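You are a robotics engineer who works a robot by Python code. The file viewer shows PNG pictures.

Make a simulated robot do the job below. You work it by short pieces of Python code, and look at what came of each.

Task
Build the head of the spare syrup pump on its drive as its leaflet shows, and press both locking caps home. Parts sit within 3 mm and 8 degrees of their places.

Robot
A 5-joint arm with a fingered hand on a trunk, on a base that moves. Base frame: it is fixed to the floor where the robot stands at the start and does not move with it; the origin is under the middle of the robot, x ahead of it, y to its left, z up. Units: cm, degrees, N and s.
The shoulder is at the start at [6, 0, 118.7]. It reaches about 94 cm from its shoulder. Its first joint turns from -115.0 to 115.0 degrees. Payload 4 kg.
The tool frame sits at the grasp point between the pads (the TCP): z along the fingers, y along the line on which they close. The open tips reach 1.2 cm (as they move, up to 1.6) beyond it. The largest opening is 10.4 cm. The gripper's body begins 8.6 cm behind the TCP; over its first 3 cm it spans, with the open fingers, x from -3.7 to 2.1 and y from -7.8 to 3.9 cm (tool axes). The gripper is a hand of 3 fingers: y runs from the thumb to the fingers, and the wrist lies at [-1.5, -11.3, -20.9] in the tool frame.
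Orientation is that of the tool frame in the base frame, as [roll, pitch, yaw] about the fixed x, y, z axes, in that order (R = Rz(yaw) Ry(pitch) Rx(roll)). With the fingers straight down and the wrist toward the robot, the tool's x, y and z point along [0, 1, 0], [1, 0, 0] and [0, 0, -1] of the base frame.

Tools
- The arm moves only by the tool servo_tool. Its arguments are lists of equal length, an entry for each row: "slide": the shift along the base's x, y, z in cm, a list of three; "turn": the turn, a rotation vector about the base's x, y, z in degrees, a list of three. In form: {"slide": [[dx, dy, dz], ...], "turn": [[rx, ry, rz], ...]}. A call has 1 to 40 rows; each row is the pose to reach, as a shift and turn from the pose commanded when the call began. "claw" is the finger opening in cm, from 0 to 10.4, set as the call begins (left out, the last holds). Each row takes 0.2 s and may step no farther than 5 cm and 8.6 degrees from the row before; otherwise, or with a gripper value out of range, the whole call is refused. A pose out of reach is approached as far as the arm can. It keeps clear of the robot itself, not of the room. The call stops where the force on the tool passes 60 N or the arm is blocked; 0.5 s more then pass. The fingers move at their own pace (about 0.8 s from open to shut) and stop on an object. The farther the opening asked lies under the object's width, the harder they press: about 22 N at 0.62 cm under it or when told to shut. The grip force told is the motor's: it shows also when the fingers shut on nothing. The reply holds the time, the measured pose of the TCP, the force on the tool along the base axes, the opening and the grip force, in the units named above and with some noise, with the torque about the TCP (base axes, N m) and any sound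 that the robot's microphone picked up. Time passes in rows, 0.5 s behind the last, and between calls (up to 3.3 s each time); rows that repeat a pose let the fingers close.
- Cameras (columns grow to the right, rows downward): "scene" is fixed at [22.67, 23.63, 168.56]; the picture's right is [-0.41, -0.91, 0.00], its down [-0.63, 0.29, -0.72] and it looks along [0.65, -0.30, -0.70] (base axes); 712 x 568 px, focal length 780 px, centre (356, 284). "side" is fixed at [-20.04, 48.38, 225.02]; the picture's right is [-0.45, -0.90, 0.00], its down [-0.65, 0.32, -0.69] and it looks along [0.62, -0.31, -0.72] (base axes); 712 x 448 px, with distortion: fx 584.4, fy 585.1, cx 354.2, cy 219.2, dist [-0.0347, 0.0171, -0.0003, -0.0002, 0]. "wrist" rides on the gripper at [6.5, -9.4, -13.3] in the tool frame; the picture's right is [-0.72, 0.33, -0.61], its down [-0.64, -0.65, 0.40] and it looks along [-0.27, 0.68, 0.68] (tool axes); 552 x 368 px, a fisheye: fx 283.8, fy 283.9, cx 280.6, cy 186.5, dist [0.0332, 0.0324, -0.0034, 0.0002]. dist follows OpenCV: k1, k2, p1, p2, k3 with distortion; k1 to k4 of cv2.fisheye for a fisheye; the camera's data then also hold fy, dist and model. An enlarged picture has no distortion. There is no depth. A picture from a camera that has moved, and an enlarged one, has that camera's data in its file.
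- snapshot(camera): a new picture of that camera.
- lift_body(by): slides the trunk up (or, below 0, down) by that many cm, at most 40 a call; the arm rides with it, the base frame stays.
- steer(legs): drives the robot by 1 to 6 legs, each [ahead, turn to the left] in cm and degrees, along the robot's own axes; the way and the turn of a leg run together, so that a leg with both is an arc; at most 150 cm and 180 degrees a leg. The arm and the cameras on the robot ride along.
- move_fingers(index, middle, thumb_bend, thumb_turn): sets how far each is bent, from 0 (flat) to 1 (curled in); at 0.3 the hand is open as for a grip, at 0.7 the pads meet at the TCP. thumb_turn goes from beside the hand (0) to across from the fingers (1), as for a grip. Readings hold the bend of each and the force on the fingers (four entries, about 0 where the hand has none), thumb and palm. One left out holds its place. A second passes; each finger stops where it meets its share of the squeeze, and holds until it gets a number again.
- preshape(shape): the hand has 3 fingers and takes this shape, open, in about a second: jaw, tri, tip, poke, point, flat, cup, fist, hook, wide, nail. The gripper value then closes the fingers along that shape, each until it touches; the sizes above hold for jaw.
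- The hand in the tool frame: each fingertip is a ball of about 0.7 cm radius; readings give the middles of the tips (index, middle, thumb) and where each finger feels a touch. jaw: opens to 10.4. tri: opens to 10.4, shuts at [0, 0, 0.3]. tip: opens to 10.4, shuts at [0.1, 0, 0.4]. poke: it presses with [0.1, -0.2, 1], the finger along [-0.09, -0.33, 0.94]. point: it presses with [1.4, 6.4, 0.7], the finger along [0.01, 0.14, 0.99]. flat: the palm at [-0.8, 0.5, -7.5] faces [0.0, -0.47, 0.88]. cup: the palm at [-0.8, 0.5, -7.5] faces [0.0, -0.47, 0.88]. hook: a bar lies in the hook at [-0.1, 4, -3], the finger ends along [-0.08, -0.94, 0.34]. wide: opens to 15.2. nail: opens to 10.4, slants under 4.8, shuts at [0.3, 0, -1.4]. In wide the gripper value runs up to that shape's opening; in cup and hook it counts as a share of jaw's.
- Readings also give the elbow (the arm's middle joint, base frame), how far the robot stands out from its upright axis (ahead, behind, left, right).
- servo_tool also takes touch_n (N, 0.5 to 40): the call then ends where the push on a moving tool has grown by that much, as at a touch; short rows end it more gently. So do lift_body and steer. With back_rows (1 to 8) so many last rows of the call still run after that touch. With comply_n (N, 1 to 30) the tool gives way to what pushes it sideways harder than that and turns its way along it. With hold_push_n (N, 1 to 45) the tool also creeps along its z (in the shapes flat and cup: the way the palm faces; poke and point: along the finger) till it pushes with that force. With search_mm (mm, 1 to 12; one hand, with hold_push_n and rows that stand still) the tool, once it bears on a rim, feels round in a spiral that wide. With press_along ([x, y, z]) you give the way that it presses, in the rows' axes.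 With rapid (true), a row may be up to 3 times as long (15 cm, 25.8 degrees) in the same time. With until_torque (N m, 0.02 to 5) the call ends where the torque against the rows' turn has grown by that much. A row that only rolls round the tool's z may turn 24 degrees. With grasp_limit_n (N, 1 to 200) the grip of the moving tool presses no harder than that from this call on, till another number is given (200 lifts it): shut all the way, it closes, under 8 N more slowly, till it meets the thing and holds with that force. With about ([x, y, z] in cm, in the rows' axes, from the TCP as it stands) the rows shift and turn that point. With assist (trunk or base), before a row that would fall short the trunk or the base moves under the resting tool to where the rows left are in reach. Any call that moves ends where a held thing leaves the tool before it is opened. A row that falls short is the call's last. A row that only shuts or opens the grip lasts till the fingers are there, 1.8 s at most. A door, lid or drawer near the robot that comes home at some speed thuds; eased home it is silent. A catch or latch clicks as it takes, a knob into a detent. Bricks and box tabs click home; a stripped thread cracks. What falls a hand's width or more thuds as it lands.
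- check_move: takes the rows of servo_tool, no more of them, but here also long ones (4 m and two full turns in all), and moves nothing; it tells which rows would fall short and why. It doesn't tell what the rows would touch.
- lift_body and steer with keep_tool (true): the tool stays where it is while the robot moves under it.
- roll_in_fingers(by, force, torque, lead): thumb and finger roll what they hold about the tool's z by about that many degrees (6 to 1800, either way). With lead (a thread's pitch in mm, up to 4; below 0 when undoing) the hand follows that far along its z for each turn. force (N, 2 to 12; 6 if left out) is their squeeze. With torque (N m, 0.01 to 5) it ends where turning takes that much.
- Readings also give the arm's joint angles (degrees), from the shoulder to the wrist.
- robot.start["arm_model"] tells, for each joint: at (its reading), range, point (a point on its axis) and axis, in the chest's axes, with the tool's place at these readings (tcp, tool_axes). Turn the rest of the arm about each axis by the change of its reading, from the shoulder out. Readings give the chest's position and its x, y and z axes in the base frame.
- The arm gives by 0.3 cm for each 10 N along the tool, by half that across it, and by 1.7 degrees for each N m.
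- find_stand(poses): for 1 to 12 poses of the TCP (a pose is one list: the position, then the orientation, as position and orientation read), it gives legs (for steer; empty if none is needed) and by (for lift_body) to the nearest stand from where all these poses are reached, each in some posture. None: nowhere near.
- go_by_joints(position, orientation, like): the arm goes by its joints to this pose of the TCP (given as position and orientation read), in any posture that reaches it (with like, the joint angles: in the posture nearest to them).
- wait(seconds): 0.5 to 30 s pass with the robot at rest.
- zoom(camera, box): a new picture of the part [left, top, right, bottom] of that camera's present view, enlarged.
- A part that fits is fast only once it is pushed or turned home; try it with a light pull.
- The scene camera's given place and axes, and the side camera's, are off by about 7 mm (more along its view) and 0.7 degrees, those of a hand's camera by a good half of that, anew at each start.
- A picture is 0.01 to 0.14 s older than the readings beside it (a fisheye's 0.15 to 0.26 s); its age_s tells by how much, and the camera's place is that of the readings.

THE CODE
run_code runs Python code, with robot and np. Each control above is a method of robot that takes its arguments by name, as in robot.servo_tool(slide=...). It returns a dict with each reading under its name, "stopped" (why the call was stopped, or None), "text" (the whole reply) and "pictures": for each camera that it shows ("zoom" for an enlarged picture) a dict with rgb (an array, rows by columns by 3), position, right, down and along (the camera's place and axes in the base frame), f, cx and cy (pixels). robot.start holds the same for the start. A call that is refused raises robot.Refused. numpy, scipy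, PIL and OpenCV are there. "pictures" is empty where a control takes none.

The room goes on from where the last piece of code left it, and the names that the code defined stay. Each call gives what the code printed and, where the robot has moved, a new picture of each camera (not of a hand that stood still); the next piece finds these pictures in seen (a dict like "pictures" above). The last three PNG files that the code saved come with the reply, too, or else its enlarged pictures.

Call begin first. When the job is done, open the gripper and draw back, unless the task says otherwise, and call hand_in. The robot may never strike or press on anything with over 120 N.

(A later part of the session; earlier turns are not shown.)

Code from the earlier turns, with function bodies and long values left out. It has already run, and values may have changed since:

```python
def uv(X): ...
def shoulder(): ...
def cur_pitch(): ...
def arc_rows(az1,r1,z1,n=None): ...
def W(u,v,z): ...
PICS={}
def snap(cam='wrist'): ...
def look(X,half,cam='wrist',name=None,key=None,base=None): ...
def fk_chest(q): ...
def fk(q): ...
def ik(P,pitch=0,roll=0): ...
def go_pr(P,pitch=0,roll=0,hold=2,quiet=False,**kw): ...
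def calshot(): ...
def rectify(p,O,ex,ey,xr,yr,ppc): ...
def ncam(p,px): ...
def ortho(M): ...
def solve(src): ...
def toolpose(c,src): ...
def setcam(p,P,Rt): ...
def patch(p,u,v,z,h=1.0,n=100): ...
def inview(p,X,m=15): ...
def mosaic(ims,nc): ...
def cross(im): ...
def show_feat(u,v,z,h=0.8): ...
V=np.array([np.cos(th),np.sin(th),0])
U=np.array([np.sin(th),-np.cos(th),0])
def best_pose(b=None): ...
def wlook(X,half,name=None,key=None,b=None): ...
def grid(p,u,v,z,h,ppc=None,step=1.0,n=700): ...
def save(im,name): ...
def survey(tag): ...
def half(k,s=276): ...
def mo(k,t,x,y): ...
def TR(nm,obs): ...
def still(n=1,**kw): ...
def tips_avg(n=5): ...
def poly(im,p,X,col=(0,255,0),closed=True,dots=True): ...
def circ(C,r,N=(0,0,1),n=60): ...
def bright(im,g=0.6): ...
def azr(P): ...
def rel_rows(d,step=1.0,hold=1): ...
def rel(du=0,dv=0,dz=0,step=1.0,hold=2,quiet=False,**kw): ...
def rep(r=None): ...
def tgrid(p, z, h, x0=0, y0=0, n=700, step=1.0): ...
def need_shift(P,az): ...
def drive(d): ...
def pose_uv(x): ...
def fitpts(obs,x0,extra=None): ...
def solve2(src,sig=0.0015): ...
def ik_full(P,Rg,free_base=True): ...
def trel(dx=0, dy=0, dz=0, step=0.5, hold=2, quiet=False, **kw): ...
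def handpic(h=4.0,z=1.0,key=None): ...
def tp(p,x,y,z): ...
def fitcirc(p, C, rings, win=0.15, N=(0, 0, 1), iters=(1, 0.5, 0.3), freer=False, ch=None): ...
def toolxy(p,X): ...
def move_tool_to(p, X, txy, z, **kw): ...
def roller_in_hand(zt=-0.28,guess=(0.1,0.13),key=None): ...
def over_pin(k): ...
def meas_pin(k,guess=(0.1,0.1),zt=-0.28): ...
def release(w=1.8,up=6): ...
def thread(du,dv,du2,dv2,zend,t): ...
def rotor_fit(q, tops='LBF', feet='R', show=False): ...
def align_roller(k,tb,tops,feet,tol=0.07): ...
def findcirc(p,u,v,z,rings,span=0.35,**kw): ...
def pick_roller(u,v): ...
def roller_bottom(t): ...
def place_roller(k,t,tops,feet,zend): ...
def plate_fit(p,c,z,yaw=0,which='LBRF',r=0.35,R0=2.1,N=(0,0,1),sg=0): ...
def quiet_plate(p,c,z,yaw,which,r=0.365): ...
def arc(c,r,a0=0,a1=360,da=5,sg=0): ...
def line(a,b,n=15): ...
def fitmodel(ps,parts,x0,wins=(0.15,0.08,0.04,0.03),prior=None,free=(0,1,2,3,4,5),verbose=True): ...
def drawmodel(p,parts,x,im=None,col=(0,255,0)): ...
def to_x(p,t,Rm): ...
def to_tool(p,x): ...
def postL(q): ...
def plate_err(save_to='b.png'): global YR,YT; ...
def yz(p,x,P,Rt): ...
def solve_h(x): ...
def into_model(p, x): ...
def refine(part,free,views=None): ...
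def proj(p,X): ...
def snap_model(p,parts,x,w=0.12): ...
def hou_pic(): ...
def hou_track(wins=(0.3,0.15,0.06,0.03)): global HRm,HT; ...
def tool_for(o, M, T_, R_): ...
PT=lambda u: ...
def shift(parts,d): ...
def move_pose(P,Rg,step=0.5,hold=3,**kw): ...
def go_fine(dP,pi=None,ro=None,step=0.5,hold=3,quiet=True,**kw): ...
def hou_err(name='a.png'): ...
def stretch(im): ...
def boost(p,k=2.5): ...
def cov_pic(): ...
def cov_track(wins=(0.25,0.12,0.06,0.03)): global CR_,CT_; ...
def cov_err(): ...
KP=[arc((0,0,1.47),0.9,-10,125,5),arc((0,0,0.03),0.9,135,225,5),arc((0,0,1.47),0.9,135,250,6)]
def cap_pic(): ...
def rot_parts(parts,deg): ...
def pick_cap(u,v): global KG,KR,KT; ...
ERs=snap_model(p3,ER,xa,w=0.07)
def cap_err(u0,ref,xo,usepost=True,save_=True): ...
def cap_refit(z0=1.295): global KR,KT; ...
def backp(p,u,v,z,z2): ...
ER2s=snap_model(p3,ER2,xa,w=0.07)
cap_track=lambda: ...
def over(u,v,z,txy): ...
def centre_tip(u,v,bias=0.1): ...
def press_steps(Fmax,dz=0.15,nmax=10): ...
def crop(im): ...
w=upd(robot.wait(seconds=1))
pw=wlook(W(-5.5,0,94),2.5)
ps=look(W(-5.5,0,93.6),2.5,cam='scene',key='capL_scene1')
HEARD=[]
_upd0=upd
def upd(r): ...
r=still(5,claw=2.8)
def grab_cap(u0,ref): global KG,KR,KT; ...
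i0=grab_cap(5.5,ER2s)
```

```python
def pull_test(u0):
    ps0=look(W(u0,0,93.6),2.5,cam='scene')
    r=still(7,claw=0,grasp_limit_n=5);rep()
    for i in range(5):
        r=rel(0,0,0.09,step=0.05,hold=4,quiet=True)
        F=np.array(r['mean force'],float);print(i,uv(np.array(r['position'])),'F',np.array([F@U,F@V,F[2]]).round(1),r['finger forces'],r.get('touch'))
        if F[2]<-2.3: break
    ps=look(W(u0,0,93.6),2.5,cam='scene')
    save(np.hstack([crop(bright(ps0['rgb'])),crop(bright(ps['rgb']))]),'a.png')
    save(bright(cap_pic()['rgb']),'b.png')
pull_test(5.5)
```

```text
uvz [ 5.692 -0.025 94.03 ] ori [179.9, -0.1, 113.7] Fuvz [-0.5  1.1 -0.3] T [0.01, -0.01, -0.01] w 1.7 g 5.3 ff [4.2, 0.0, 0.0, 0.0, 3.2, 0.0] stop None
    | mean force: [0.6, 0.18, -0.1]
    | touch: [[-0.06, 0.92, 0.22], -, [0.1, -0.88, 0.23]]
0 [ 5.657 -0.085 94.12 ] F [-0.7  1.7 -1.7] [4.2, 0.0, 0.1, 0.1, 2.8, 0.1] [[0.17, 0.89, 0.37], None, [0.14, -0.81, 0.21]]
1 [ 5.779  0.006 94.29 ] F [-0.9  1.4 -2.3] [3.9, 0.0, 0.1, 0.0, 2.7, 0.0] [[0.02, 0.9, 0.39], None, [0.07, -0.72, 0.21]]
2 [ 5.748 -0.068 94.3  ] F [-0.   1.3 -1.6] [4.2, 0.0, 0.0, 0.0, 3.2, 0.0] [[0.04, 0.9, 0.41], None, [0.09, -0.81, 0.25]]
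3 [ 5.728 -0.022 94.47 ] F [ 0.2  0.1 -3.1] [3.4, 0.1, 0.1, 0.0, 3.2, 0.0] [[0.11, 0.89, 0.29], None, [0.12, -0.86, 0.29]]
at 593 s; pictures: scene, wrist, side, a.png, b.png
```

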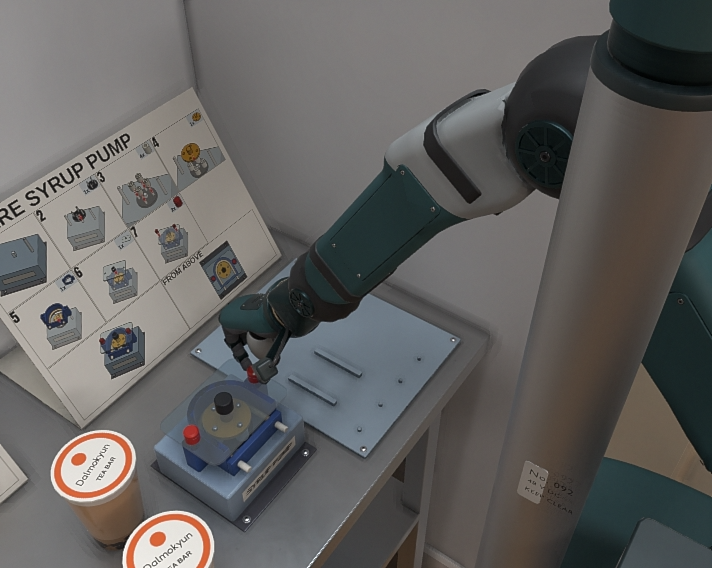

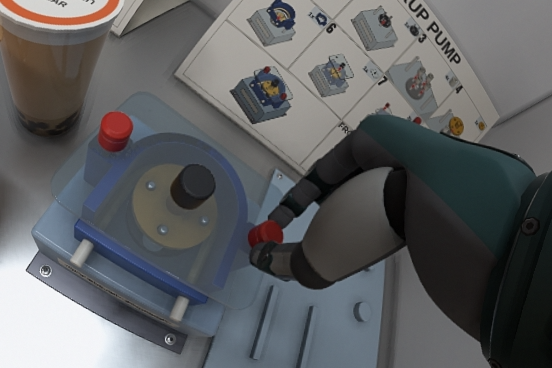

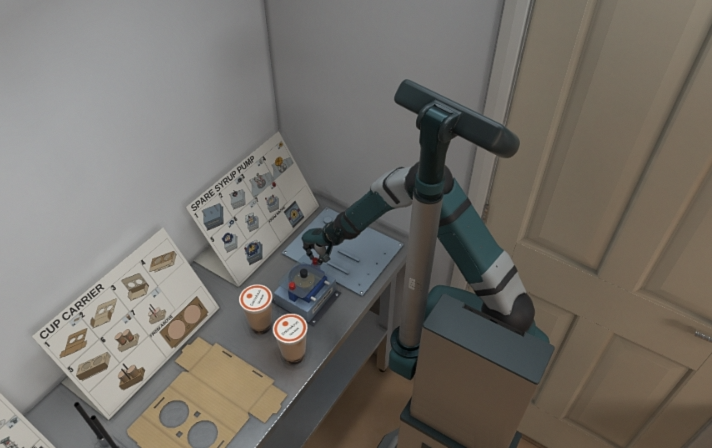

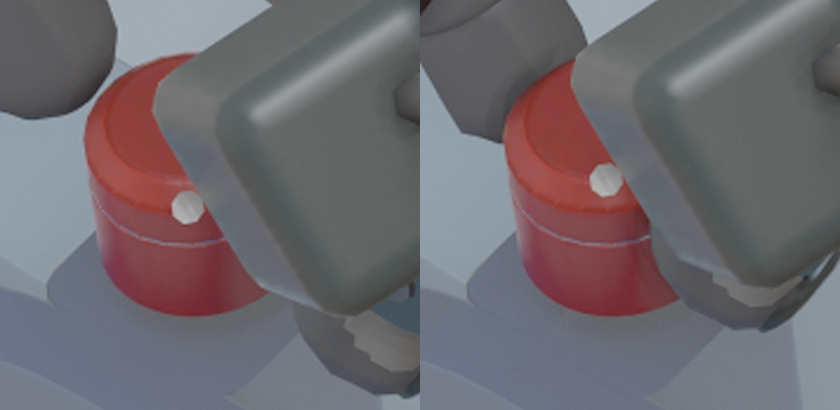

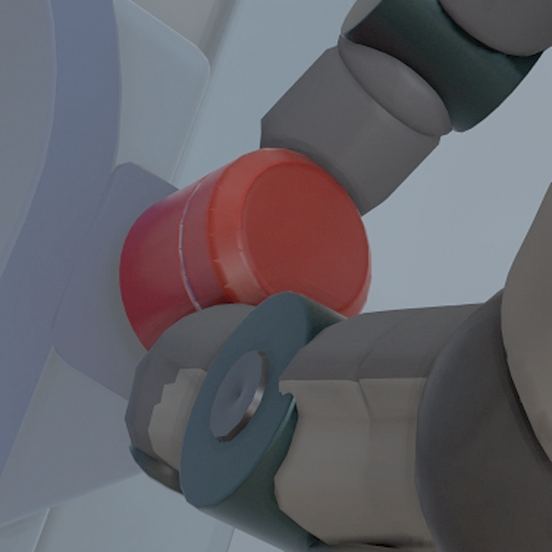

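```python
r=rel(0,0,-0.1,step=0.1,hold=1,quiet=True)
release(2.8,up=5)
i0=grab_cap(-5.5,ERs);rep()
pull_test(-5.5)
r=rel(0,0,-0.1,step=0.1,hold=1,quiet=True)
release(2.8,up=7)
print(HEARD)
```

```text
uvz [ 5.645  0.072 99.48 ] ori [179.9, -0.1, 113.7] Fuvz [-0.4 -0.   0.7] T [0.02, -0.06, 0.02] w 2.84 g 0.1 ff [0.0, 0.0, 0.0, 0.1, 0.0, 0.0] stop None
    | mean force: [-0.44, 0.38, 0.32]
fit [-5.527  0.17  92.7    0.     0.     4.787] inliers 58 of 65
fit [-5.422  0.18  92.7    0.     0.     4.787] inliers 53 of 65
[-0.144  0.273  1.592]
fit [-5.441  0.188 92.7    0.     0.     4.787] inliers 55 of 65
[-0.014  0.157  1.515]
fit [-5.446  0.206 92.7    0.     0.     4.787] inliers 56 of 65
[ 0.01  -0.039  1.604]
   part 27 23 0.0;   part 18 17 0.003;   part 20 17 0.001;
uvz [-5.436  0.219 94.25 ] ori [180.0, 0.0, 125.0] Fuvz [-0.1  0.1 -0.5] T [0.02, -0.01, -0.02] w 2.84 g 0.0 ff [0.0, 0.1, 0.0, 0.0, 0.0, 0.0] stop None
    | 6.95 times; it has an f, cx and cy of its own
uvz [-5.445  0.224 94.24 ] ori [180.0, 0.0, 125.0] Fuvz [-0.1  1.2  0.3] T [0.0, 0.01, -0.03] w 1.29 g 5.4 ff [4.7, 0.0, 0.0, 0.0, 4.3, 0.0] stop None
    | mean force: [0.17, -0.08, 0.08]
    | touch: [[0.04, 0.78, 0.4], -, [0.05, -1.01, 0.36]]
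0 [-5.491  0.205 94.22 ] F [1.4 0.7 0.1] [4.9, 0.1, 0.0, 0.1, 4.3, 0.0] [[-0.04, 0.73, 0.31], None, [0.08, -1.01, 0.37]]
1 [-5.476  0.231 94.26 ] F [ 1.2  0.3 -0.4] [4.3, 0.0, 0.0, 0.1, 4.5, 0.1] [[0.13, 0.78, 0.34], None, [0.17, -1.06, 0.22]]
2 [-5.341  0.084 94.46 ] F [ 0.9  0.5 -2.4] [4.2, 0.0, 0.1, 0.0, 4.2, 0.0] [[0.14, 0.84, 0.31], None, [0.09, -1.03, 0.32]]
uvz [ -5.132   0.066 101.33 ] ori [-179.9, 0.2, 124.8] Fuvz [ 0.5 -0.9 -0.2] T [0.0, 0.02, 0.01] w 2.64 g 0.1 ff [0.0, 0.0, 0.1, 0.0, 0.0, 0.1] stop None
    | mean force: [0.03, -0.37, 0.15]
[]
at 614 s; pictures: scene, wrist, side, a.png, b.png
```

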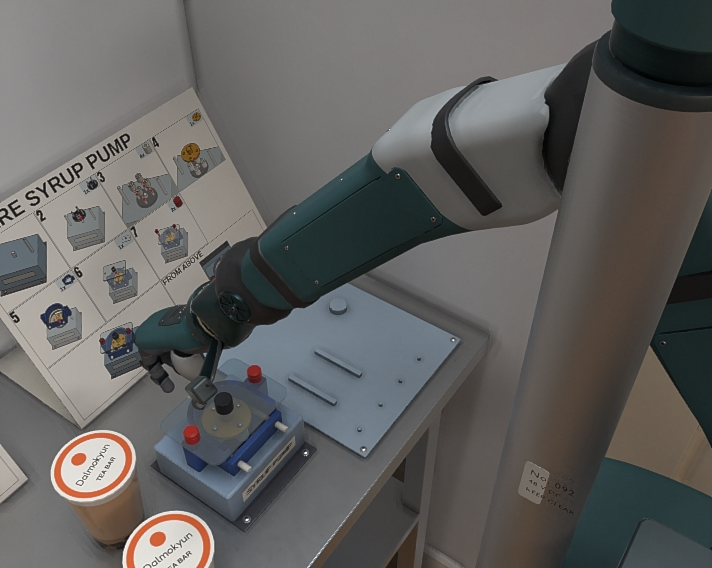

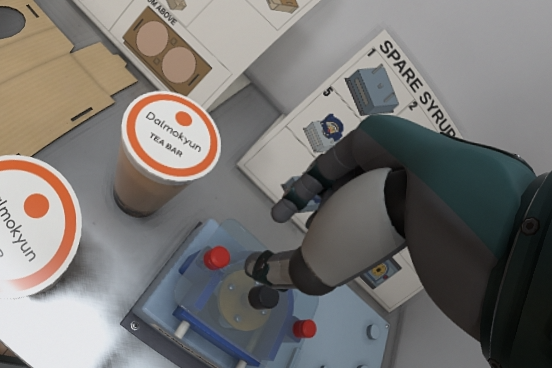

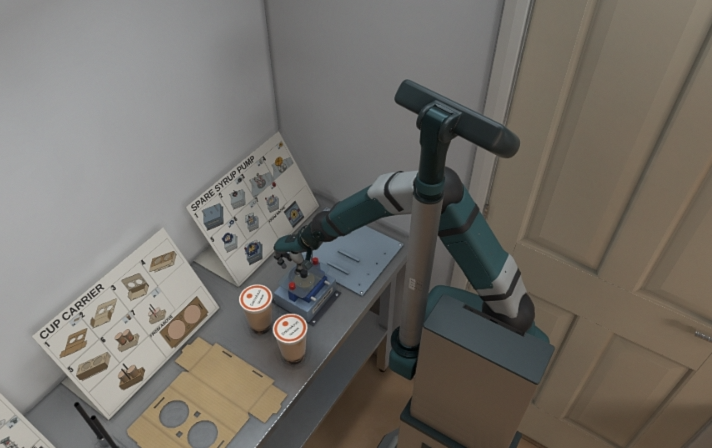

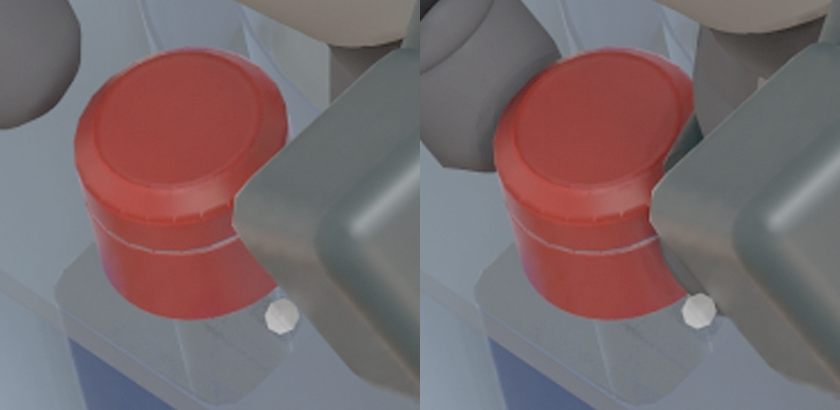

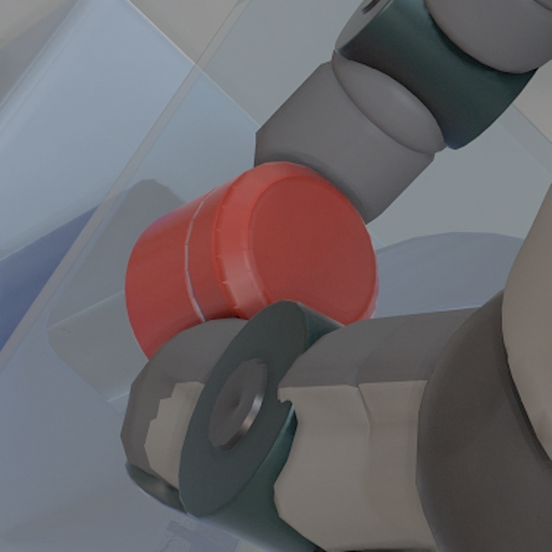

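```python
r=rel(0,0,6,step=1.5,hold=0,quiet=True)
r=go_pr(W(14,-12,112),hold=2,quiet=True)
r=upd(robot.preshape(shape='jaw'));r=still(5,claw=10.4,grasp_limit_n=200);rep()
w=upd(robot.wait(seconds=2))
ps=look(W(0,0,90.5),10,cam='scene');save(bright(ps['rgb']),'a.png')
pw=wlook(W(0,0,91),9);save(bright(pw['rgb']),'b.png')
z=robot.zoom(camera='scene',box=[85,225,265,395])['pictures']['zoom'];save(bright(z['rgb']),'c.png')
print(HEARD)
```

```text
uvz [ 14.127 -11.953 111.99 ] ori [-179.9, 0.2, 102.2] Fuvz [ 0.6 -0.7  0.1] T [0.01, 0.01, 0.01] w 10.16 g 0.1 ff [0.0, 0.0, 0.0, 0.0, 0.1, 0.0] stop None
    | mean force: [0.18, 0.14, -0.05]
[]
at 622 s; pictures: scene, wrist, side, a.png, b.png, c.png
```

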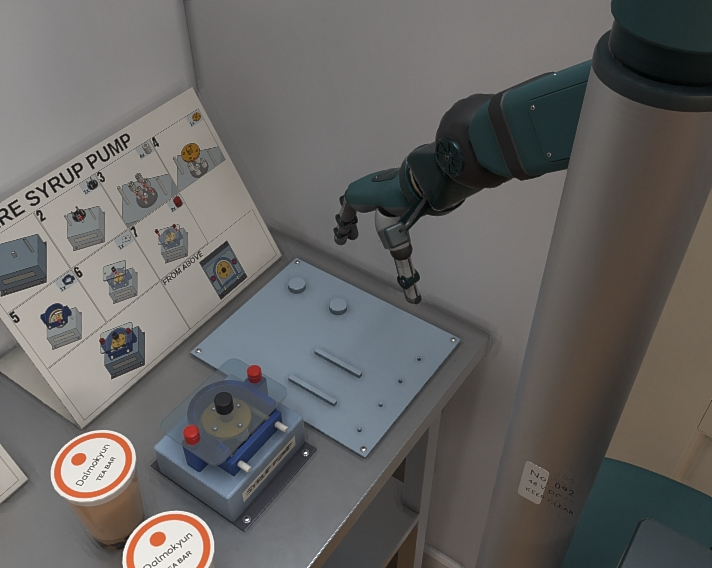

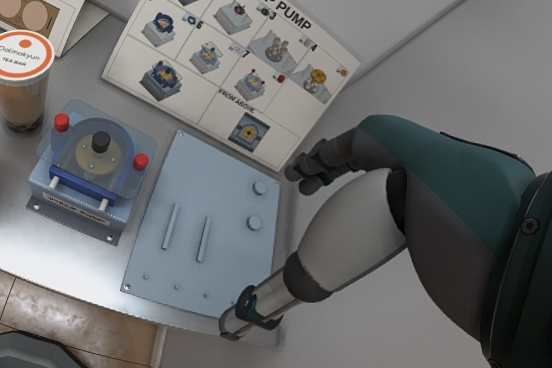

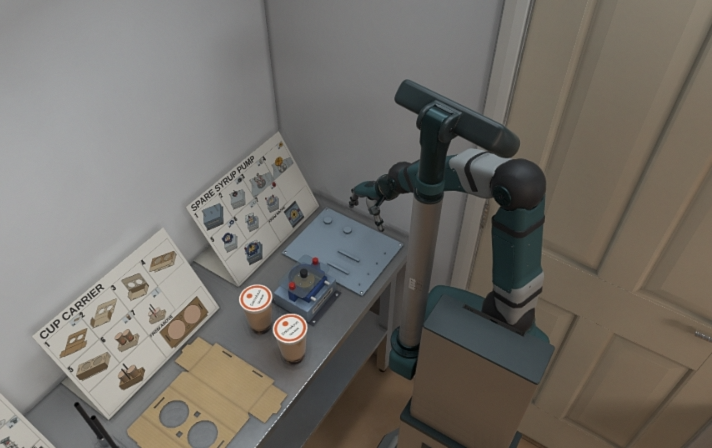

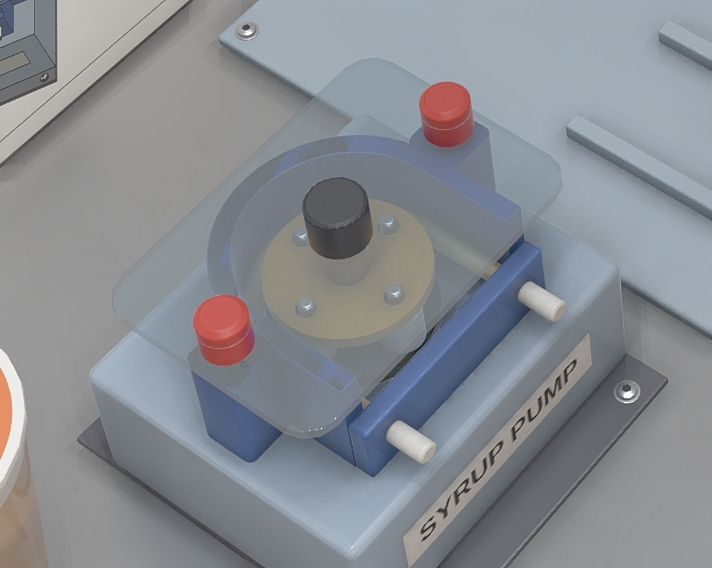

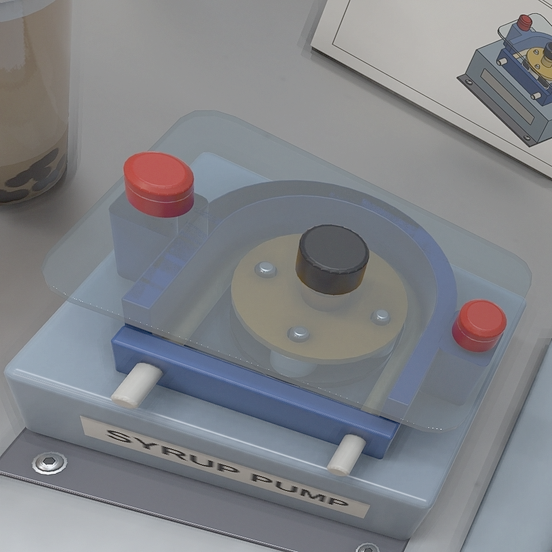

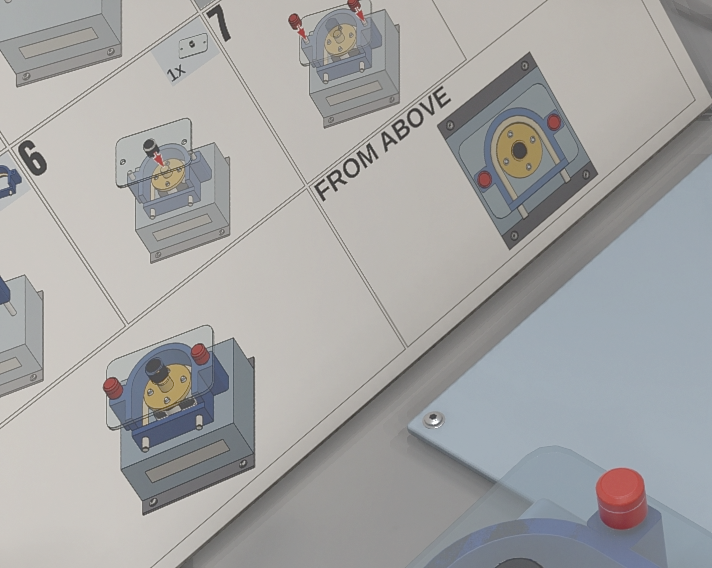

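Request:
hand_in()

```text
Handed in.
```

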